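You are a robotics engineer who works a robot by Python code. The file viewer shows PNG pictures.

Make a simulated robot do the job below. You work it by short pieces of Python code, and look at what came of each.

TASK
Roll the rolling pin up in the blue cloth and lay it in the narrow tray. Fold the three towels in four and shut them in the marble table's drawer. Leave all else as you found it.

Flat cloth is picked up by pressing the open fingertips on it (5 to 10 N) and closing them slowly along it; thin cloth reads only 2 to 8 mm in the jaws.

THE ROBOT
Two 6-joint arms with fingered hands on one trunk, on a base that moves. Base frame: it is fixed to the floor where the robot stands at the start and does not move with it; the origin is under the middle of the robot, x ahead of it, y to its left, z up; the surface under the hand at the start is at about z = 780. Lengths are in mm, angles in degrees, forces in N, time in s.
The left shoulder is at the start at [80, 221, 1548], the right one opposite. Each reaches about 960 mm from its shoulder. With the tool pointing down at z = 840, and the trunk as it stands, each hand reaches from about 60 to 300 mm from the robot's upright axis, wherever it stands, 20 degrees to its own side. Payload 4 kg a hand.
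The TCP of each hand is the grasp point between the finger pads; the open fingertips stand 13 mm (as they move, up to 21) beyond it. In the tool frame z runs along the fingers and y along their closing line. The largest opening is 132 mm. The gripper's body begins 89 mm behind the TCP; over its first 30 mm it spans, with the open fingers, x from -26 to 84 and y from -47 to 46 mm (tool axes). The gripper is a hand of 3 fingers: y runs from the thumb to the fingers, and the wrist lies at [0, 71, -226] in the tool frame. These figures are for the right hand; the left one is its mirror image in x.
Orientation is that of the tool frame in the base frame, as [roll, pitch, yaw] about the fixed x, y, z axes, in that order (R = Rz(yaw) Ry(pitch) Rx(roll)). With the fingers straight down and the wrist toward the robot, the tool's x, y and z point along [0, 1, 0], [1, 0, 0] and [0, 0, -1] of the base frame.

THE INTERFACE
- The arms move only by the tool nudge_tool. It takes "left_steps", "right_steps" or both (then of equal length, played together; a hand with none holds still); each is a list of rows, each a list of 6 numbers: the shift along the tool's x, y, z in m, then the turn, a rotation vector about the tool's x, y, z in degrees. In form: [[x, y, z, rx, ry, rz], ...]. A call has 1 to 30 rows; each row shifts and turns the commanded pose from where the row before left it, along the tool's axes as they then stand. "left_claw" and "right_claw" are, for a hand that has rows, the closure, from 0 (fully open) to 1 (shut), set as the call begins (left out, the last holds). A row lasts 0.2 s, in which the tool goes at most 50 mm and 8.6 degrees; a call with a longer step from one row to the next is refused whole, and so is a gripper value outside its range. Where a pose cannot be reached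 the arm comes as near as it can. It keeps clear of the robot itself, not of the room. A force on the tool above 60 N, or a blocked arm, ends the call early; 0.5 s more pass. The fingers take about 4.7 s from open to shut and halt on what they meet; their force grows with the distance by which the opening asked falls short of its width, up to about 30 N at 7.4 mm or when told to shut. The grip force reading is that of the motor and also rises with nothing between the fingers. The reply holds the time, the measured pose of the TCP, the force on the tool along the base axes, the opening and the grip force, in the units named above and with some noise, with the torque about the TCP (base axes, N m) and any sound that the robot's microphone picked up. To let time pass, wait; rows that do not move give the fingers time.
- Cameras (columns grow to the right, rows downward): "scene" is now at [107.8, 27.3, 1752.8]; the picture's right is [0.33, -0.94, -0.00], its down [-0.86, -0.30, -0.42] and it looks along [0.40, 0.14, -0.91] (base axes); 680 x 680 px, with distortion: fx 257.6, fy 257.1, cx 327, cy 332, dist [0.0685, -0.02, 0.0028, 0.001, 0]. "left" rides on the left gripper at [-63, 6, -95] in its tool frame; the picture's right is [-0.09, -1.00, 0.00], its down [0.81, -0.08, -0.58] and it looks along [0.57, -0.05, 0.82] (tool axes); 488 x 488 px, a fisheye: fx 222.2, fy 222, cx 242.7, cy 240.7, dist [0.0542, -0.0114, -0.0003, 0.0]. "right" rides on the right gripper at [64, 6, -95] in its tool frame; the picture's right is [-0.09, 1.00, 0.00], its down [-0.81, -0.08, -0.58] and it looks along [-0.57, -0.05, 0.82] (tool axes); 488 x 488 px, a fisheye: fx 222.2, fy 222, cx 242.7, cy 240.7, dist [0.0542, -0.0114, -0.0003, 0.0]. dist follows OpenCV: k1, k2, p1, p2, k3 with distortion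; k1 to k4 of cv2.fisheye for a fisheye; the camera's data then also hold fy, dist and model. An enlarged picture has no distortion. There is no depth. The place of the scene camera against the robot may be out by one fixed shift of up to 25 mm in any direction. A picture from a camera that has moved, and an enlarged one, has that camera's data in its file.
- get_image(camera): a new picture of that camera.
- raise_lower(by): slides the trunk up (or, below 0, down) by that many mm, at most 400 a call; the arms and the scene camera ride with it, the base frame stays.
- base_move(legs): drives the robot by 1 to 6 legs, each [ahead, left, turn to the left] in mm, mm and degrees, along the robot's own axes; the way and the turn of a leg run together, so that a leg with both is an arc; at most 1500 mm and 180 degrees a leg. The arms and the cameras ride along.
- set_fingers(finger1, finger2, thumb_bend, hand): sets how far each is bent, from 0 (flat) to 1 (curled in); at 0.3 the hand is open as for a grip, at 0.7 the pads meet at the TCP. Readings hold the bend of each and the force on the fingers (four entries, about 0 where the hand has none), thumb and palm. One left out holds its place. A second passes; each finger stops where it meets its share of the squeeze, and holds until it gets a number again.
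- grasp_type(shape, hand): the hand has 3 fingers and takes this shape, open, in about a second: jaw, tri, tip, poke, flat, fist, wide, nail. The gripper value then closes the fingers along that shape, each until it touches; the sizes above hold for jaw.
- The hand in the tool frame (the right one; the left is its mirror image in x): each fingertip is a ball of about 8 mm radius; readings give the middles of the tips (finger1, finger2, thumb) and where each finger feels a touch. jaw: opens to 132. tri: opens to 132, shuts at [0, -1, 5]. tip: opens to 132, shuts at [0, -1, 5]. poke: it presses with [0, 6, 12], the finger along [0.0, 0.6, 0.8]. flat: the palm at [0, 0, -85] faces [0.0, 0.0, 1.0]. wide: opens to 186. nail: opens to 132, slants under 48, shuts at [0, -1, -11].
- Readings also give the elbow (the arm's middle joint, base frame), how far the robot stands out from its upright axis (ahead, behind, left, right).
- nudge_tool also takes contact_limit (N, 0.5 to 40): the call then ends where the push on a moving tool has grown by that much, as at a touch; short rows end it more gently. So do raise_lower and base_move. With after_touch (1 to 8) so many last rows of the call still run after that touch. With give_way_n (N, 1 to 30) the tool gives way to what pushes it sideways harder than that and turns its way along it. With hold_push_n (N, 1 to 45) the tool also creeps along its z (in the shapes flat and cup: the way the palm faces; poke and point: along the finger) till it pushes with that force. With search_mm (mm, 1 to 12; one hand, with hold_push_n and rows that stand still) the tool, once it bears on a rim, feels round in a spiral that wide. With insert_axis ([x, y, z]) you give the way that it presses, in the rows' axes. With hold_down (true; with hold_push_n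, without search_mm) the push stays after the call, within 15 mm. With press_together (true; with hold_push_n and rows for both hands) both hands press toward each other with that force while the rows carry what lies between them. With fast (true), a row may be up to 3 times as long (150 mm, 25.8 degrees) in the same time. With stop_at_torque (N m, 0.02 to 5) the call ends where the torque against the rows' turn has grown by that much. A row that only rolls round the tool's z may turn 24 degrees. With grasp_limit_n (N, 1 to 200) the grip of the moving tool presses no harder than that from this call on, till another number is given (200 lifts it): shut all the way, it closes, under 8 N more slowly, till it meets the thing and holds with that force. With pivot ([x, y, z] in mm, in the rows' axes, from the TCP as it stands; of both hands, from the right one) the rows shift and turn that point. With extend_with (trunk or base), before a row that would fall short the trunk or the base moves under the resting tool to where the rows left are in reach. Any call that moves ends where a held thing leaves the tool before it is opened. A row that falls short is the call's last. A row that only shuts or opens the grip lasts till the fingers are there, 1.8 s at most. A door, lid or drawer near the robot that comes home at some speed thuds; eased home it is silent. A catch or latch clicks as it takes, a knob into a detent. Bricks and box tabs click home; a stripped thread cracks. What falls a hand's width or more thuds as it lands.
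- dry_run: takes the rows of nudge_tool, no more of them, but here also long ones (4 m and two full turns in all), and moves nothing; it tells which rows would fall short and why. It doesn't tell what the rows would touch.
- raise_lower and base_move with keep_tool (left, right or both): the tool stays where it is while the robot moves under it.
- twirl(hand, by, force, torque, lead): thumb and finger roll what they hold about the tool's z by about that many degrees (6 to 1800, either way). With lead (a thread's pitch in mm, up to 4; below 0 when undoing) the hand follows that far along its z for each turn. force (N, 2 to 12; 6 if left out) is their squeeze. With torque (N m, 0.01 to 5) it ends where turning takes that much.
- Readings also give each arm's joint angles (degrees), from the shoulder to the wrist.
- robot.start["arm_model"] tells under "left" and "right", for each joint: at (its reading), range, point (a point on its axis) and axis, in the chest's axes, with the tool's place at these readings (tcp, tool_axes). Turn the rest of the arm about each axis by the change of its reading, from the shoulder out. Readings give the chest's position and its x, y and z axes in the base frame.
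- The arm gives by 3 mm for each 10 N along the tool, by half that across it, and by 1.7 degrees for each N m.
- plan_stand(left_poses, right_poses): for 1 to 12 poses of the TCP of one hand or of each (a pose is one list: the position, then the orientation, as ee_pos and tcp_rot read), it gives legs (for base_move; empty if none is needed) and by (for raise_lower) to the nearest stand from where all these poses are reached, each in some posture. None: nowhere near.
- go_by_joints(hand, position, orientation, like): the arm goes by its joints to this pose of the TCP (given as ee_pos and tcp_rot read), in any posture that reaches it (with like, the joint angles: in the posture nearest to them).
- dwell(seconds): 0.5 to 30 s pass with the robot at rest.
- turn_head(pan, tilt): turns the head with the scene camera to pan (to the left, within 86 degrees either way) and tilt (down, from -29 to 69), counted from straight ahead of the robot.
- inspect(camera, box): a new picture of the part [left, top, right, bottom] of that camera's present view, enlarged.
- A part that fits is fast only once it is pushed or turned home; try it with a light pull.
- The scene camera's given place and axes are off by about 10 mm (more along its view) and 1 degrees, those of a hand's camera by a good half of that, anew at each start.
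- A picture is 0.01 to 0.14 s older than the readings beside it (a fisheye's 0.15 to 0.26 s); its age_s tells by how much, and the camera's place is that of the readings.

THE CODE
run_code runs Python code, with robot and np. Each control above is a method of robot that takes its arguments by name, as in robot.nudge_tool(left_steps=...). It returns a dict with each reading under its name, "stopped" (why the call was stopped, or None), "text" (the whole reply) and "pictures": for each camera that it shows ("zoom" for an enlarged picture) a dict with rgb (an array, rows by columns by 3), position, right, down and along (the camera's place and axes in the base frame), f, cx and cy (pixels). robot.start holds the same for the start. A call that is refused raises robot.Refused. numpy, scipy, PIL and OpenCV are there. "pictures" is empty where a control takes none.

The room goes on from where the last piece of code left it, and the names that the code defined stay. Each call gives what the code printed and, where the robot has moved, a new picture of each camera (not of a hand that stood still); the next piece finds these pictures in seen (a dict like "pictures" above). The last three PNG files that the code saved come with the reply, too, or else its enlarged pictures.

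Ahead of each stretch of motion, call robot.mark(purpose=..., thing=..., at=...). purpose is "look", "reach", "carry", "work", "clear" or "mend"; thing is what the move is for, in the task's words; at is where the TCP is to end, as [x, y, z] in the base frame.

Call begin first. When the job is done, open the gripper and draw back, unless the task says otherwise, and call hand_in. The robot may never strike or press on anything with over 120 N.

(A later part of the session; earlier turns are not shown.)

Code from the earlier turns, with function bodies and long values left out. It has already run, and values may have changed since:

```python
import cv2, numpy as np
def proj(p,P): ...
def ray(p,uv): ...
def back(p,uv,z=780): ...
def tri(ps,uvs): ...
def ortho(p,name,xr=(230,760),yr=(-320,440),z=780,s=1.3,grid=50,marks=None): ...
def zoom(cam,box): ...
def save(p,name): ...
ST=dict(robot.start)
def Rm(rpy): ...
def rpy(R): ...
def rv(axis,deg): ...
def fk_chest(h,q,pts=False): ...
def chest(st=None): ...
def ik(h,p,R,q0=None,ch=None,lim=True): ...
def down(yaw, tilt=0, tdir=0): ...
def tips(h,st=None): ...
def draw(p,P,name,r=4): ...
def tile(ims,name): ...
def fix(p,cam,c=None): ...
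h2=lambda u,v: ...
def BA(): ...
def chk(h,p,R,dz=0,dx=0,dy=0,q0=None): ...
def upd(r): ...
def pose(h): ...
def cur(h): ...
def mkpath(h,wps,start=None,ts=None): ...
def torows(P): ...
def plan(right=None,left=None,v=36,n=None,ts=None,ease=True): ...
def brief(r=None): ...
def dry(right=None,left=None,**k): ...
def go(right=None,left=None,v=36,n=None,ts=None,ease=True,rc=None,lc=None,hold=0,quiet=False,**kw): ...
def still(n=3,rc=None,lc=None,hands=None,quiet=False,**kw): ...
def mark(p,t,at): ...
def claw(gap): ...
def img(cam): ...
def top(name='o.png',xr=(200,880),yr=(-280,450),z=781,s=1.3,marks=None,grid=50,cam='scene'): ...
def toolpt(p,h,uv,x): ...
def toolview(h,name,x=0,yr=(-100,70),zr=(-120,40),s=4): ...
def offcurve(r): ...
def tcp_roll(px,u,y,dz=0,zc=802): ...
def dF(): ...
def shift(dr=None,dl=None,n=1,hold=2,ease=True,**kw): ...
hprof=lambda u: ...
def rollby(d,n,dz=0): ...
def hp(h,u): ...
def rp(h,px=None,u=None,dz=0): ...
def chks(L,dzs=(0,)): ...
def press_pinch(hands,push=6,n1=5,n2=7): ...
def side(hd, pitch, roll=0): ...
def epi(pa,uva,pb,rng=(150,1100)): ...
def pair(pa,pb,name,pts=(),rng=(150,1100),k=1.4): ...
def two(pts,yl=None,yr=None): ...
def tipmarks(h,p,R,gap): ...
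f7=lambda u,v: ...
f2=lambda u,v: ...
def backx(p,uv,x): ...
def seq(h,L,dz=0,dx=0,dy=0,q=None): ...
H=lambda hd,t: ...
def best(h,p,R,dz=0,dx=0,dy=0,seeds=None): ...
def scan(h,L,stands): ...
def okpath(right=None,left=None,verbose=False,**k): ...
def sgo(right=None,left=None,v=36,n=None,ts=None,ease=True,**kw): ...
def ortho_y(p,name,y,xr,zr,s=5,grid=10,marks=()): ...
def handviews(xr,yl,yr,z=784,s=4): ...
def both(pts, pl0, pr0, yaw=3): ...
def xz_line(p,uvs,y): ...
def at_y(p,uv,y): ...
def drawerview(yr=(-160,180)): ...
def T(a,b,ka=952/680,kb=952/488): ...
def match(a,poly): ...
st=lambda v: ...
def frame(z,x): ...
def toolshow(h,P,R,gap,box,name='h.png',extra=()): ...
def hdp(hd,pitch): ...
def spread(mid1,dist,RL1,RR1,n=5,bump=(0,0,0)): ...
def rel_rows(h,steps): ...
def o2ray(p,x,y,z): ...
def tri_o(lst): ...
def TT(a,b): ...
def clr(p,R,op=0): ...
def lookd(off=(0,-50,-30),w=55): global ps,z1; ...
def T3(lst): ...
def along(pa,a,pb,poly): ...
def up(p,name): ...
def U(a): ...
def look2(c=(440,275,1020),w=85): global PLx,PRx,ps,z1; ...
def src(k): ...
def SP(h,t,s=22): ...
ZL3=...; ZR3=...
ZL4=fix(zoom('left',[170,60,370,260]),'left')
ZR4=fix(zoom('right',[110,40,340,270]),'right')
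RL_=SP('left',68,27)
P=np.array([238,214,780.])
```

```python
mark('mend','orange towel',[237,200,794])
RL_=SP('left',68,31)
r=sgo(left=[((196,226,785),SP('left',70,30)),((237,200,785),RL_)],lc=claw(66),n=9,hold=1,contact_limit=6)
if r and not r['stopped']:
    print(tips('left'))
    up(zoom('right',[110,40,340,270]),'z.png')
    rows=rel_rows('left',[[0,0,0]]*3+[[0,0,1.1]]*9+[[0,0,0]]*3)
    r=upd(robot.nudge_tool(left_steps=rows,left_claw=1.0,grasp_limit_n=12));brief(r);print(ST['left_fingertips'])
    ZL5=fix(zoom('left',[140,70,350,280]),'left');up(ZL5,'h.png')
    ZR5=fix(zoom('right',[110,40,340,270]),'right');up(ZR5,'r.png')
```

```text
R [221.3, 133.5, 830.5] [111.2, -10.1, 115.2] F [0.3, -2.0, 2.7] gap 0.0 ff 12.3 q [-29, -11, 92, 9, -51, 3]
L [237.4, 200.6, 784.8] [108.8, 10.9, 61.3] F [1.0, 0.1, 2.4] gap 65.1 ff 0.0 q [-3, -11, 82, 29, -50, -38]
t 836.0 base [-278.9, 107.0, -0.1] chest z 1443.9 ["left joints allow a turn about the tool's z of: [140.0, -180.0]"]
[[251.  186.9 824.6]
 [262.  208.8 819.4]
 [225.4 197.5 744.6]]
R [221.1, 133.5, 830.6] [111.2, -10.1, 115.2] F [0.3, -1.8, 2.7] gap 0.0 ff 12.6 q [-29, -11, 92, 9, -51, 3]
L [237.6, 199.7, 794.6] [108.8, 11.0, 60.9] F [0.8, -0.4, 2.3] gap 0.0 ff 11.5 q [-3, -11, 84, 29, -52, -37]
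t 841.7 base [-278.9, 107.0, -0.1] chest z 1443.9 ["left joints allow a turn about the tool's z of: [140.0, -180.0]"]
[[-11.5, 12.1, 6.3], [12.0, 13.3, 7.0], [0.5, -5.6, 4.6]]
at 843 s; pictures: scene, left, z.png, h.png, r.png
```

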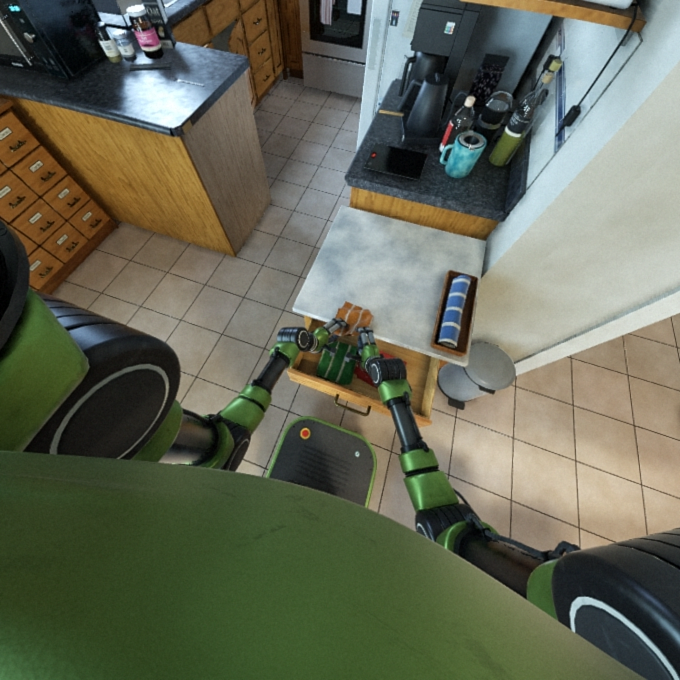

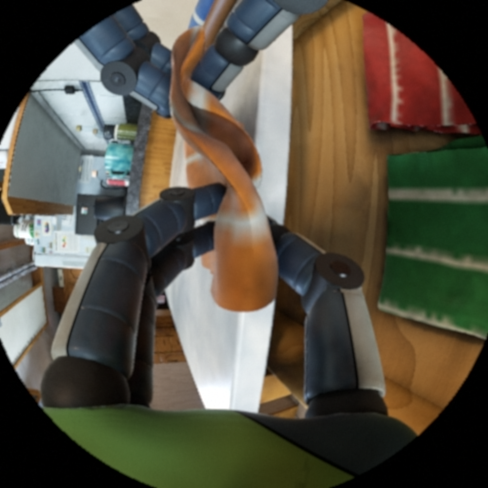

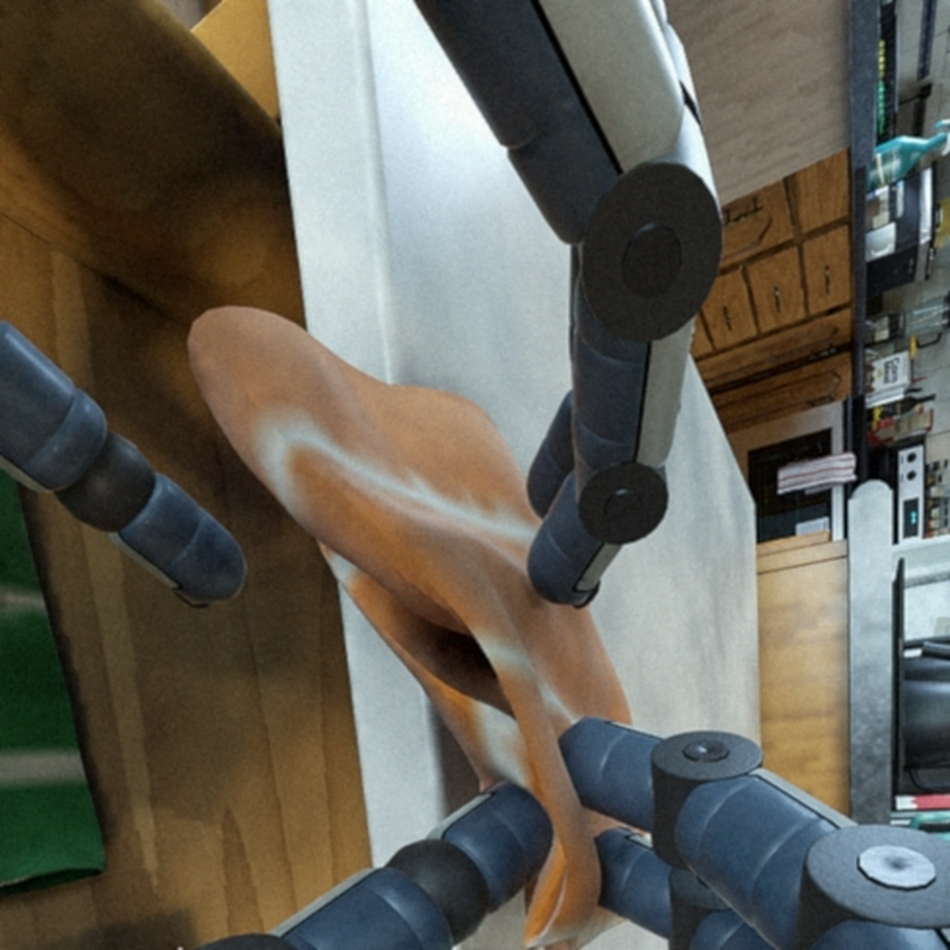

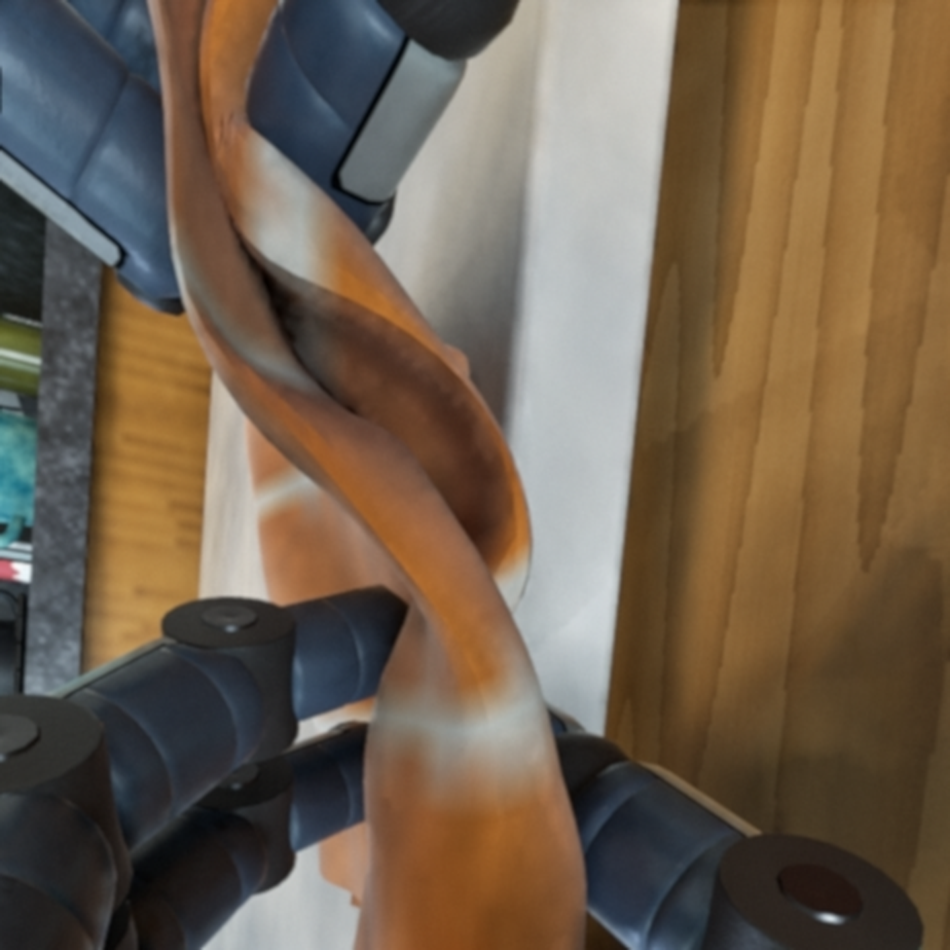

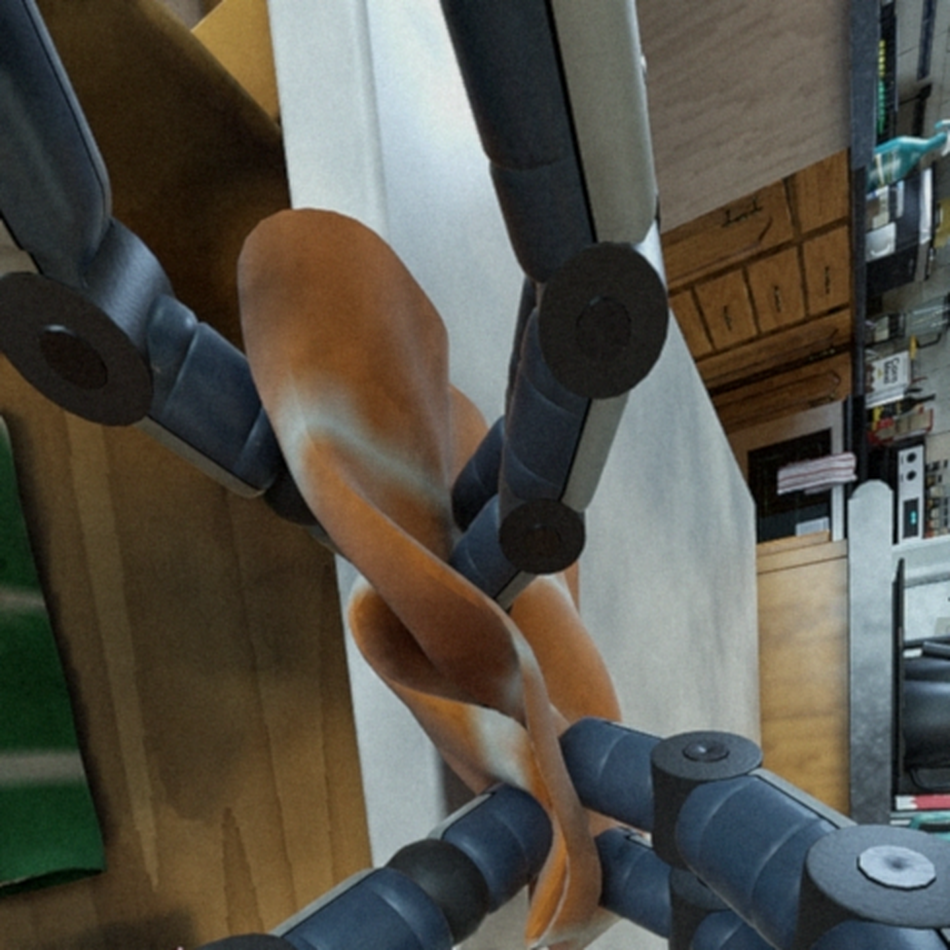

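```python
def TW(pts,sp=80,dl=5,sl=31,sr=27):
    # pts: (x,yc,z,tilt)
    L=[];R_=[]
    for x,yc,z,t in pts:
        d=down(0,t,0)[:,2]
        L.append((np.array([x,yc+sp/2,z])+d*dl,SP('left',t,sl)));R_.append((np.array([x,yc-sp/2,z])-d*dl,SP('right',t,sr)))
    return dict(left=L,right=R_)
mark('mend','orange towel',[385,221,962])
r=sgo(**TW([(240,174,845,62),(290,178,915,50),(385,181,962,38)]),ts=[.22,.6,1.],v=20,hold=4)
if r:
    print(ST['left_fingertips'],ST['right_fingertips'])
    ps=fix(img('scene'),'scene');u=proj(ps,[(400,181,880)])[0];w=42
    z1=fix(zoom('scene',[int(u[0]-w),int(u[1]-w),int(u[0]+w),int(u[1]+w)]),'scene');up(z1,'z.png')
    up(zoom('left',[130,40,400,310]),'h.png');up(zoom('right',[90,40,360,310]),'r.png')
```

```text
R [382.5, 140.6, 964.4] [139.0, -21.0, 107.4] F [-0.3, 0.1, 1.8] gap 0.0 ff 11.8 q [-16, 24, 81, 22, -103, 4]
L [388.8, 221.3, 957.0] [137.5, 23.9, 70.1] F [0.1, -1.5, 0.4] gap 0.0 ff 12.1 q [1, 22, 82, 24, -108, -14]
t 846.4 base [-278.9, 107.0, -0.1] chest z 1443.9 ["left joints allow a turn about the tool's z of: [150.0, -180.0]", "right joints allow a turn about the tool's z of: [160.0, -170.0]"]
[[-11.5, 12.1, 6.3], [12.4, 11.4, 6.2], [0.0, -7.1, 5.1]] [[11.7, 6.3, 7.3], [-11.6, 9.3, 5.8], [0.0, -9.5, 4.4]]
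at 847 s; pictures: scene, right, left, z.png, h.png, r.png
```

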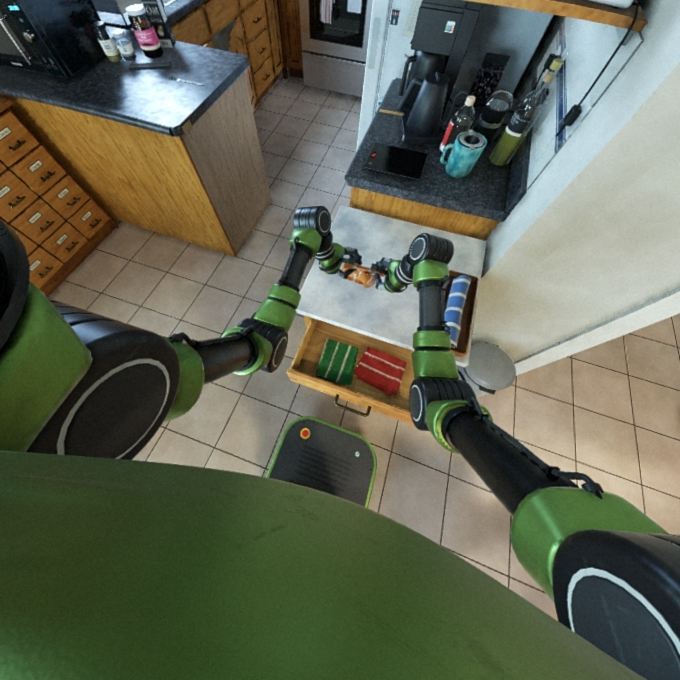

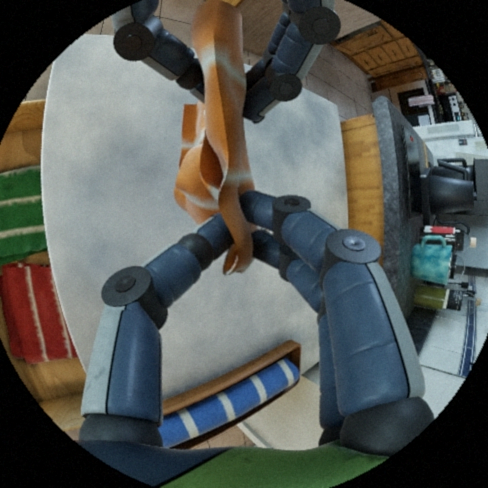

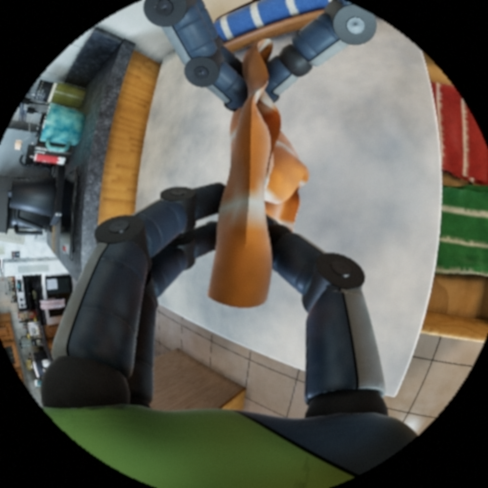

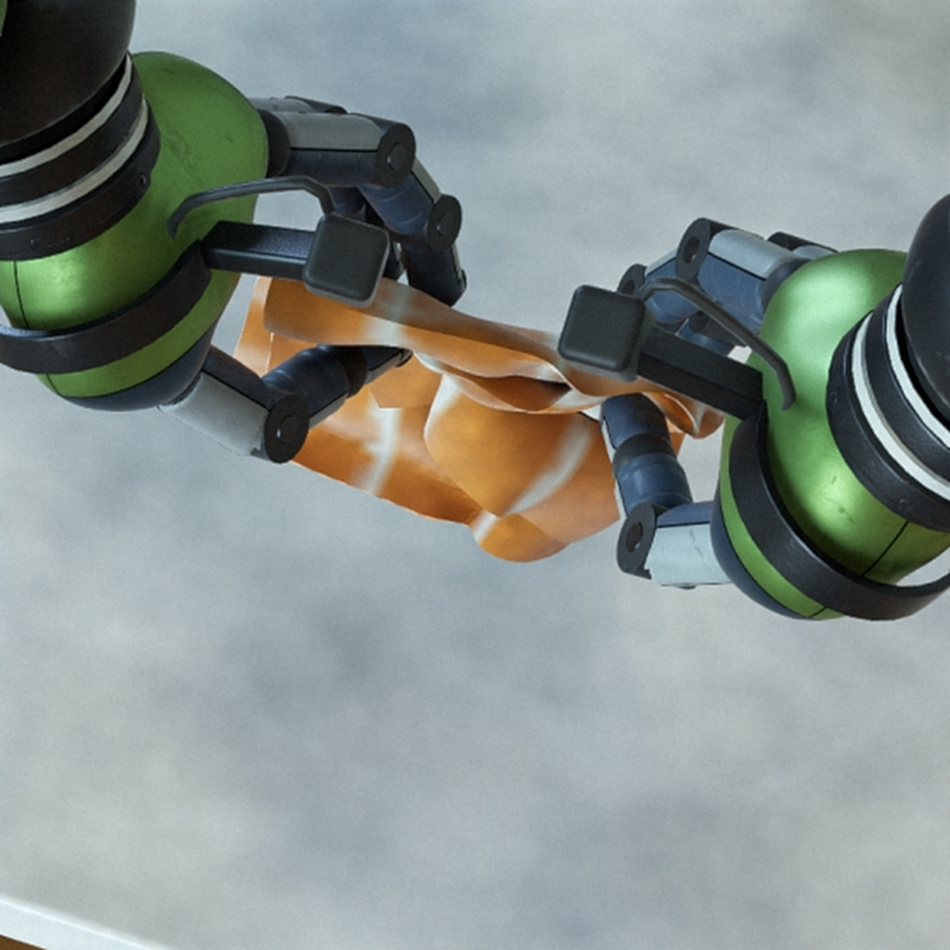

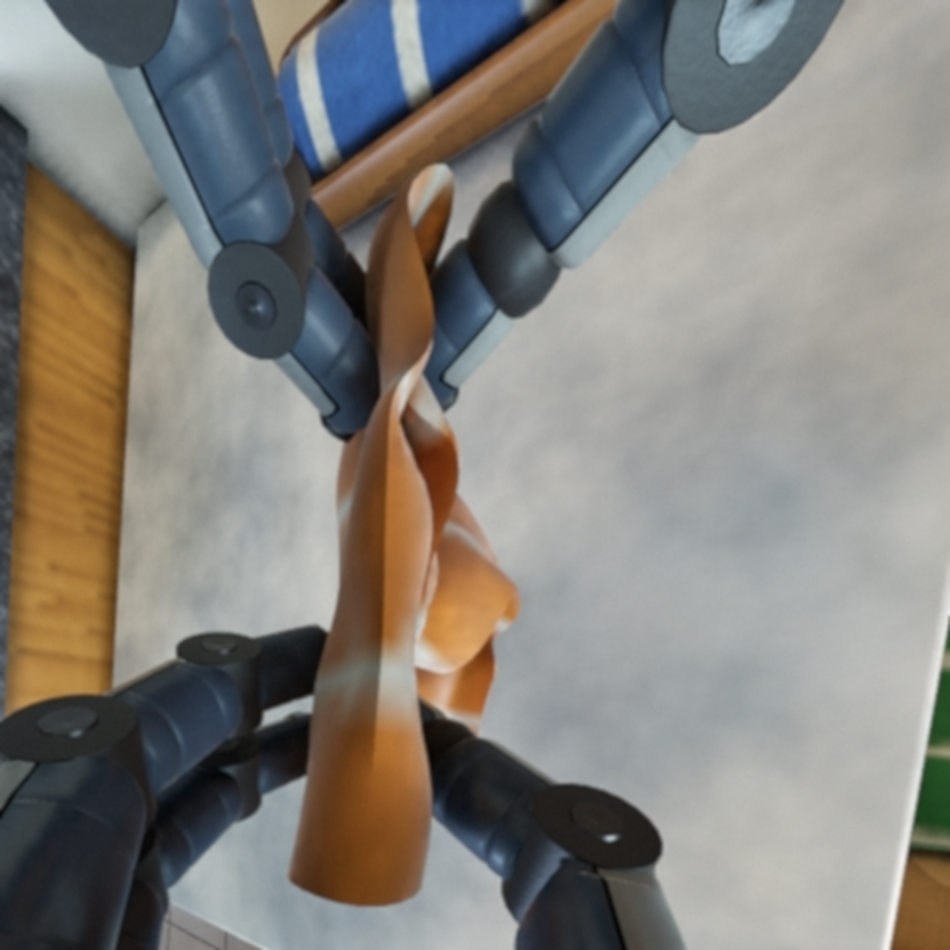

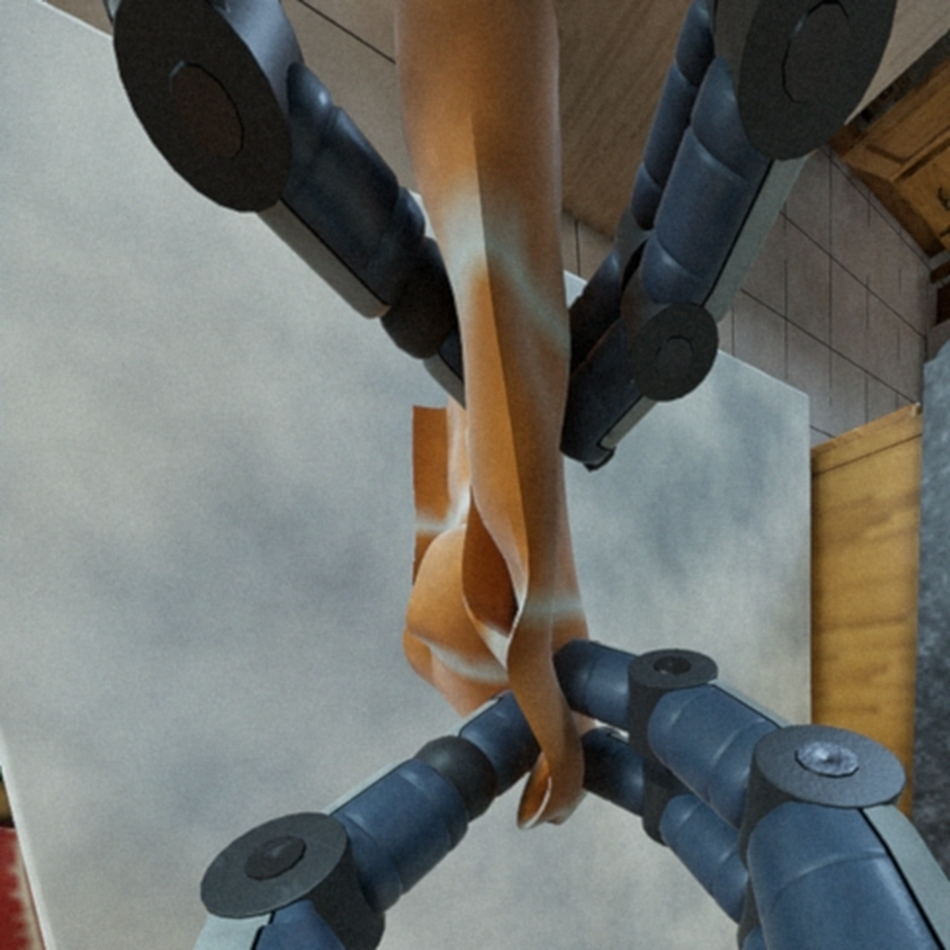

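```python
ps=fix(img('scene'),'scene');u=proj(ps,[(395,181,890)])[0];w=24
z1=fix(zoom('scene',[int(u[0]-w),int(u[1]-w),int(u[0]+w),int(u[1]+w)]),'scene');up(z1,'z.png')
ZL6=fix(zoom('left',[220,100,350,230]),'left');up(ZL6,'h.png');ZR6=fix(zoom('right',[140,95,270,225]),'right');up(ZR6,'r.png')
```

```text
at 847 s; pictures: z.png, h.png, r.png
```

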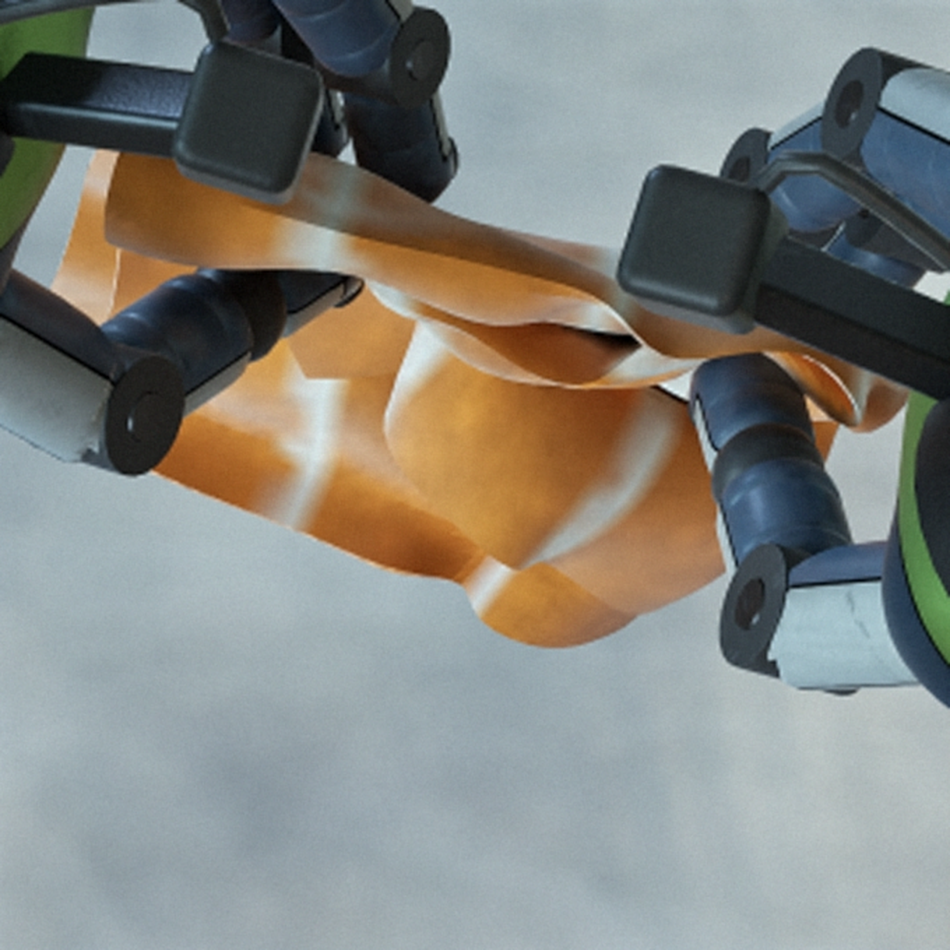

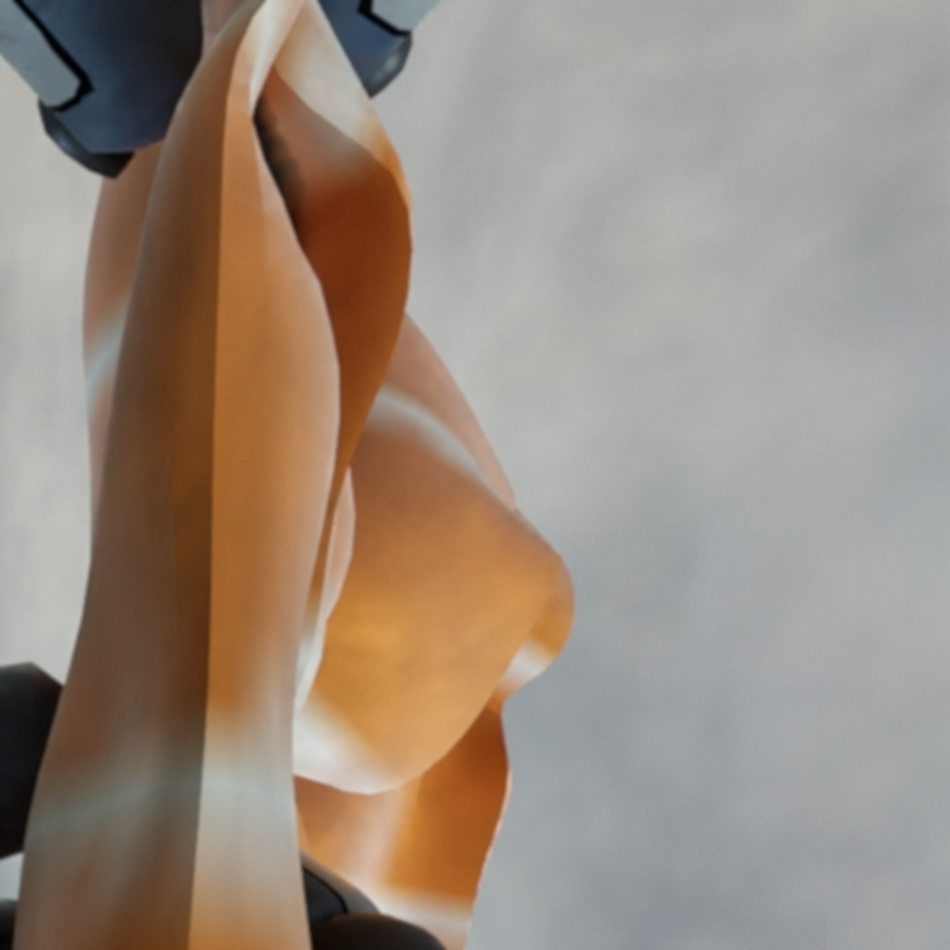

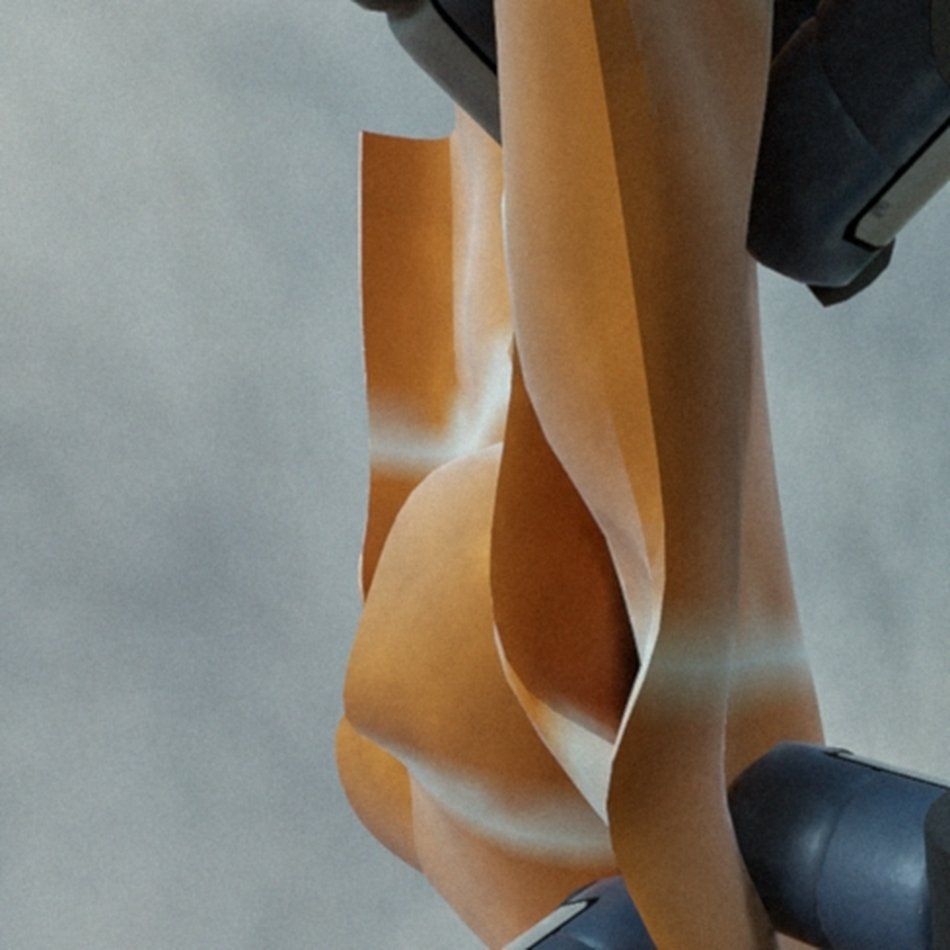

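```python
print('B',T3([(z1,(287,527)),(ZR6,(372,452)),(ZL6,(470,915))]))
print('C',T3([(z1,(482,610)),(ZL6,(505,690))]))
print('D',T3([(z1,(525,563)),(ZL6,(515,505))]),T3([(z1,(525,563)),(ZR6,(385,745))]))
print('E',T3([(z1,(400,385)),(ZL6,(340,765))]))
print('low loop',T3([(z1,(560,645)),(ZR6,(340,780))]))
for x in (385,395,405,415): print(x,backx(z1,[np.array(a)*z1['rgb'].shape[1]/950 for a in ((305,378),(385,420),(450,535),(640,612),(722,572),(835,425))],x).round().tolist())
print(z1['position'])
```

```text
B (array([399. , 217.1, 856.7]), [0.6, 1.1, 0.7])
C (array([403.3, 179. , 841.3]), [0.8, 0.8])
D (array([381. , 169.4, 894.3]), [2.0, 2.0]) (array([386.8, 171. , 883.2]), [0.1, 0.1])
E (array([396.2, 201. , 908.7]), [0.9, 0.9])
low loop (array([385.8, 164.7, 864.6]), [3.4, 3.4])
385 [[385.0, 215.0, 919.0], [385.0, 200.0, 914.0], [385.0, 185.0, 887.0], [385.0, 149.0, 882.0], [385.0, 137.0, 900.0], [385.0, 126.0, 947.0]]
395 [[395.0, 217.0, 906.0], [395.0, 202.0, 901.0], [395.0, 186.0, 874.0], [395.0, 150.0, 867.0], [395.0, 137.0, 886.0], [395.0, 126.0, 934.0]]
405 [[405.0, 219.0, 892.0], [405.0, 203.0, 887.0], [405.0, 187.0, 860.0], [405.0, 150.0, 853.0], [405.0, 138.0, 872.0], [405.0, 127.0, 921.0]]
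415 [[415.0, 221.0, 879.0], [415.0, 205.0, 874.0], [415.0, 189.0, 846.0], [415.0, 151.0, 839.0], [415.0, 138.0, 859.0], [415.0, 127.0, 908.0]]
[-157.5  121.4 1642.8]
at 847 s; pictures: none, as the robot has not moved
```

```python
mark('mend','orange towel',[385,221,985])
r=sgo(**TW([(385,181,990,52)],sp=83),n=4,quiet=True)
stp=[[0,0,45],[45,0,-20],[0,0,-65],[-90,0,40],[20,0,50],[70,0,-30],[0,0,-60],[-90,0,40],[20,0,50],[25,0,-95],[0,0,0],[0,0,45]]
print(np.cumsum(stp,0).T)
a=dict(left_steps=rel_rows('left',stp),right_steps=rel_rows('right',stp))
t=robot.dry_run(**a)['text'];print(t[:300])
if r and 'short' not in t:
    r=upd(robot.nudge_tool(left_steps=a['left_steps']+[[0.]*6]*6,right_steps=a['right_steps']+[[0.]*6]*6,fast=True));brief(r)
    print(ST['left_fingertips'],ST['right_fingertips'])
    ps=fix(img('scene'),'scene');u=proj(ps,[(400,181,915)])[0];w=30
    z1=fix(zoom('scene',[int(u[0]-w),int(u[1]-w),int(u[0]+w),int(u[1]+w)]),'scene');up(z1,'z.png')
    ZL6=fix(zoom('left',[190,70,400,280]),'left');up(ZL6,'h.png');ZR6=fix(zoom('right',[90,70,300,280]),'right');up(ZR6,'r.png')
```

```text
[[  0  45  45 -45 -25  45  45 -45 -25   0   0   0]
 [  0   0   0   0   0   0   0   0   0   0   0   0]
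 [ 45  25 -40   0  50  20 -40   0  50 -45 -45   0]]
every row is in reach
left fingertips at the last pose, as now bent (base frame): [[396.0, 208.0, 997.0], [405.0, 229.0, 990.0], [387.0, 219.0, 979.0]]
right fingertips at the last pose, as now bent (base frame): [[386.0, 152.0, 999.0], [396.0, 130.0, 995.0], [379.0, 141.0, 984.0]]
R [381.3, 139.4, 993.1] [124.8, -16.5, 112.0] F [-0.2, 0.5, 2.8] gap 0.0 ff 12.1 q [-18, 17, 92, 17, -94, 2]
L [389.4, 222.1, 986.6] [124.3, 18.4, 64.5] F [0.6, -2.9, 0.8] gap 0.0 ff 12.0 q [1, 16, 93, 24, -101, -18]
t 851.9 base [-278.9, 107.0, -0.1] chest z 1443.9 ["left joints allow a turn about the tool's z of: [140.0, -190.0]", "right joints allow a turn about the tool's z of: [310.0, -350.0]"]
[[-11.5, 12.1, 6.3], [12.4, 11.4, 6.2], [0.0, -7.1, 5.1]] [[11.7, 6.3, 7.3], [-11.6, 9.3, 5.8], [0.0, -9.5, 4.4]]
at 853 s; pictures: scene, right, left, z.png, h.png, r.png
```

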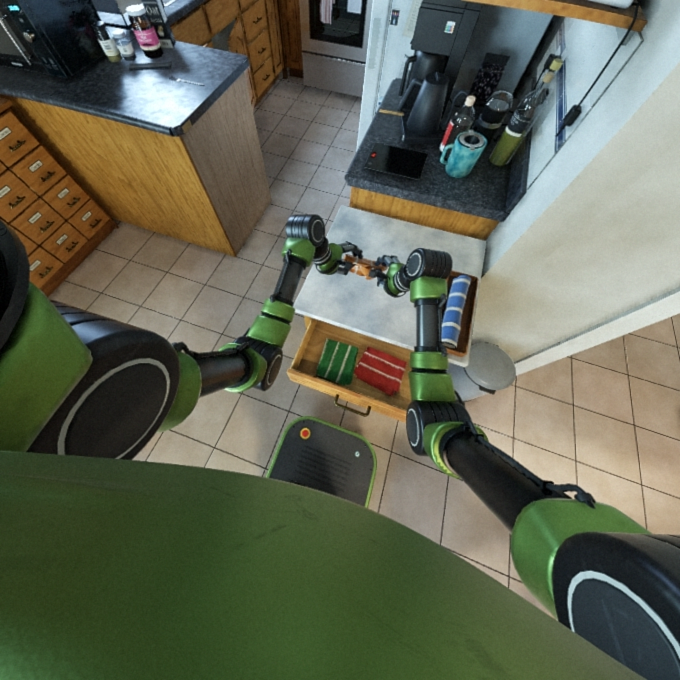

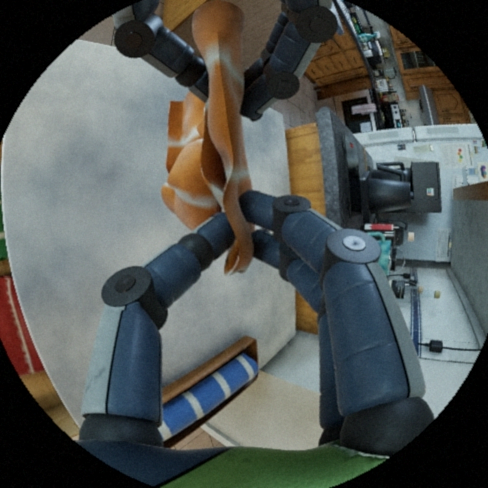

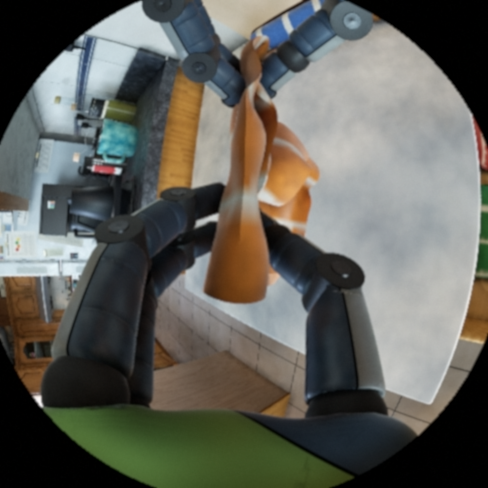

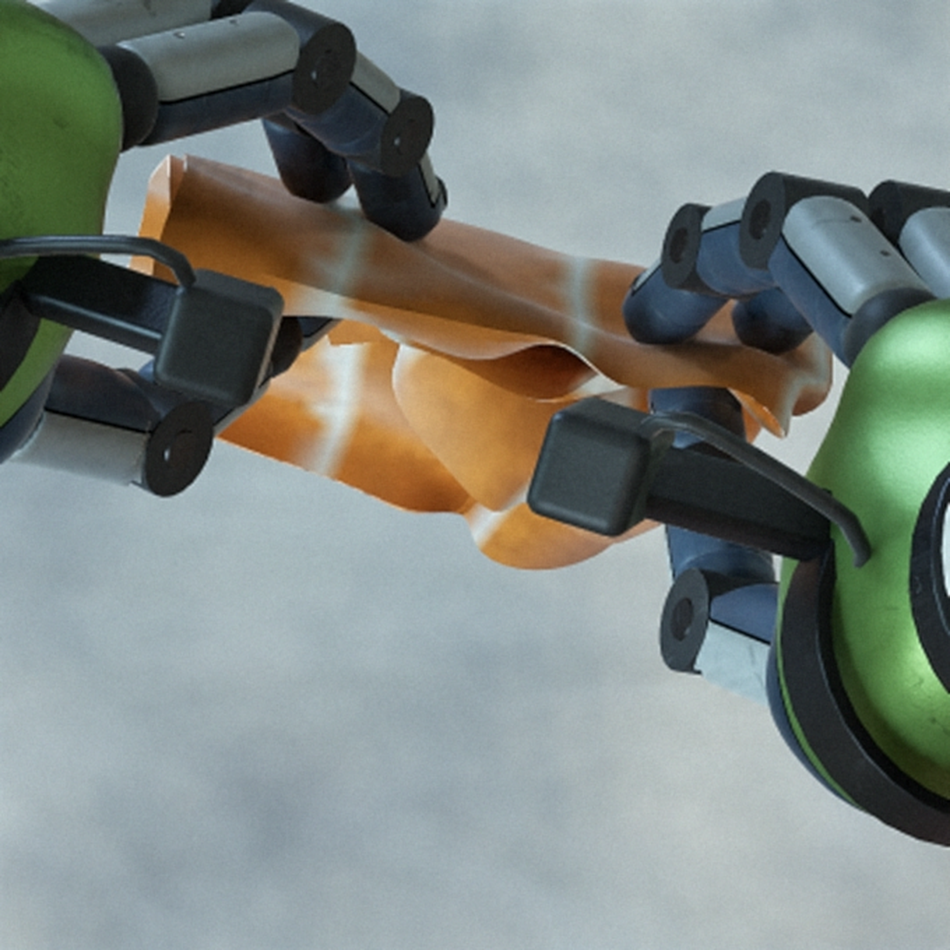

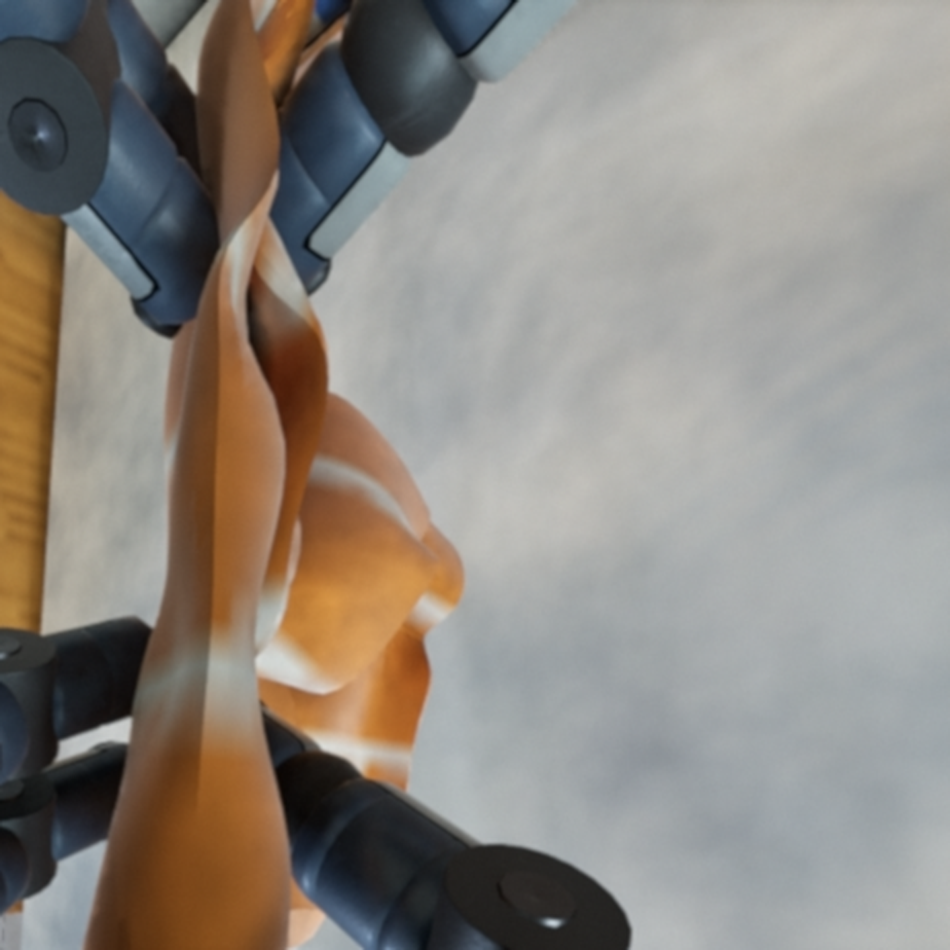

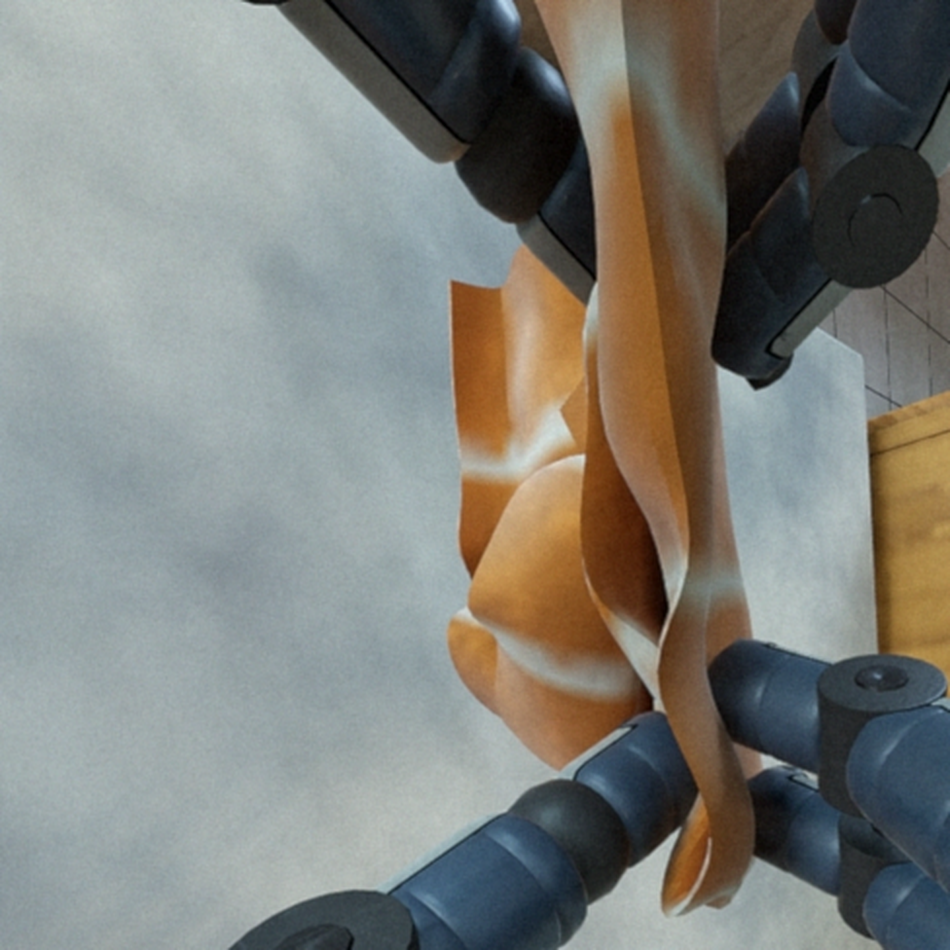

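```python
mark('look','orange towel',[405,222,1020])
r=sgo(**TW([(400,181,1020,90)],sp=82),n=7,hold=3)
if r:
    ps=fix(img('scene'),'scene');u=proj(ps,[(420,181,960)])[0];w=32
    z1=fix(zoom('scene',[int(u[0]-w),int(u[1]-w),int(u[0]+w),int(u[1]+w)]),'scene');up(z1,'z.png')
    ZL6=fix(zoom('left',[200,70,430,300]),'left');up(ZL6,'h.png');ZR6=fix(zoom('right',[60,60,290,290]),'right');up(ZR6,'r.png')
```

```text
R [394.7, 140.1, 1020.4] [90.5, 0.2, 116.8] F [-0.6, -1.0, 3.3] gap 0.0 ff 11.6 q [-21, 5, 94, 5, -50, -7]
L [404.8, 222.6, 1020.0] [90.0, 0.1, 59.0] F [1.9, -1.8, 2.0] gap 0.0 ff 12.2 q [1, 4, 96, 29, -58, -39]
t 854.7 base [-278.9, 107.0, -0.1] chest z 1443.9 ["left joints allow a turn about the tool's z of: [70.0, -190.0]", "right joints allow a turn about the tool's z of: [160.0, -150.0]"]
at 855 s; pictures: scene, right, left, z.png, h.png, r.png
```

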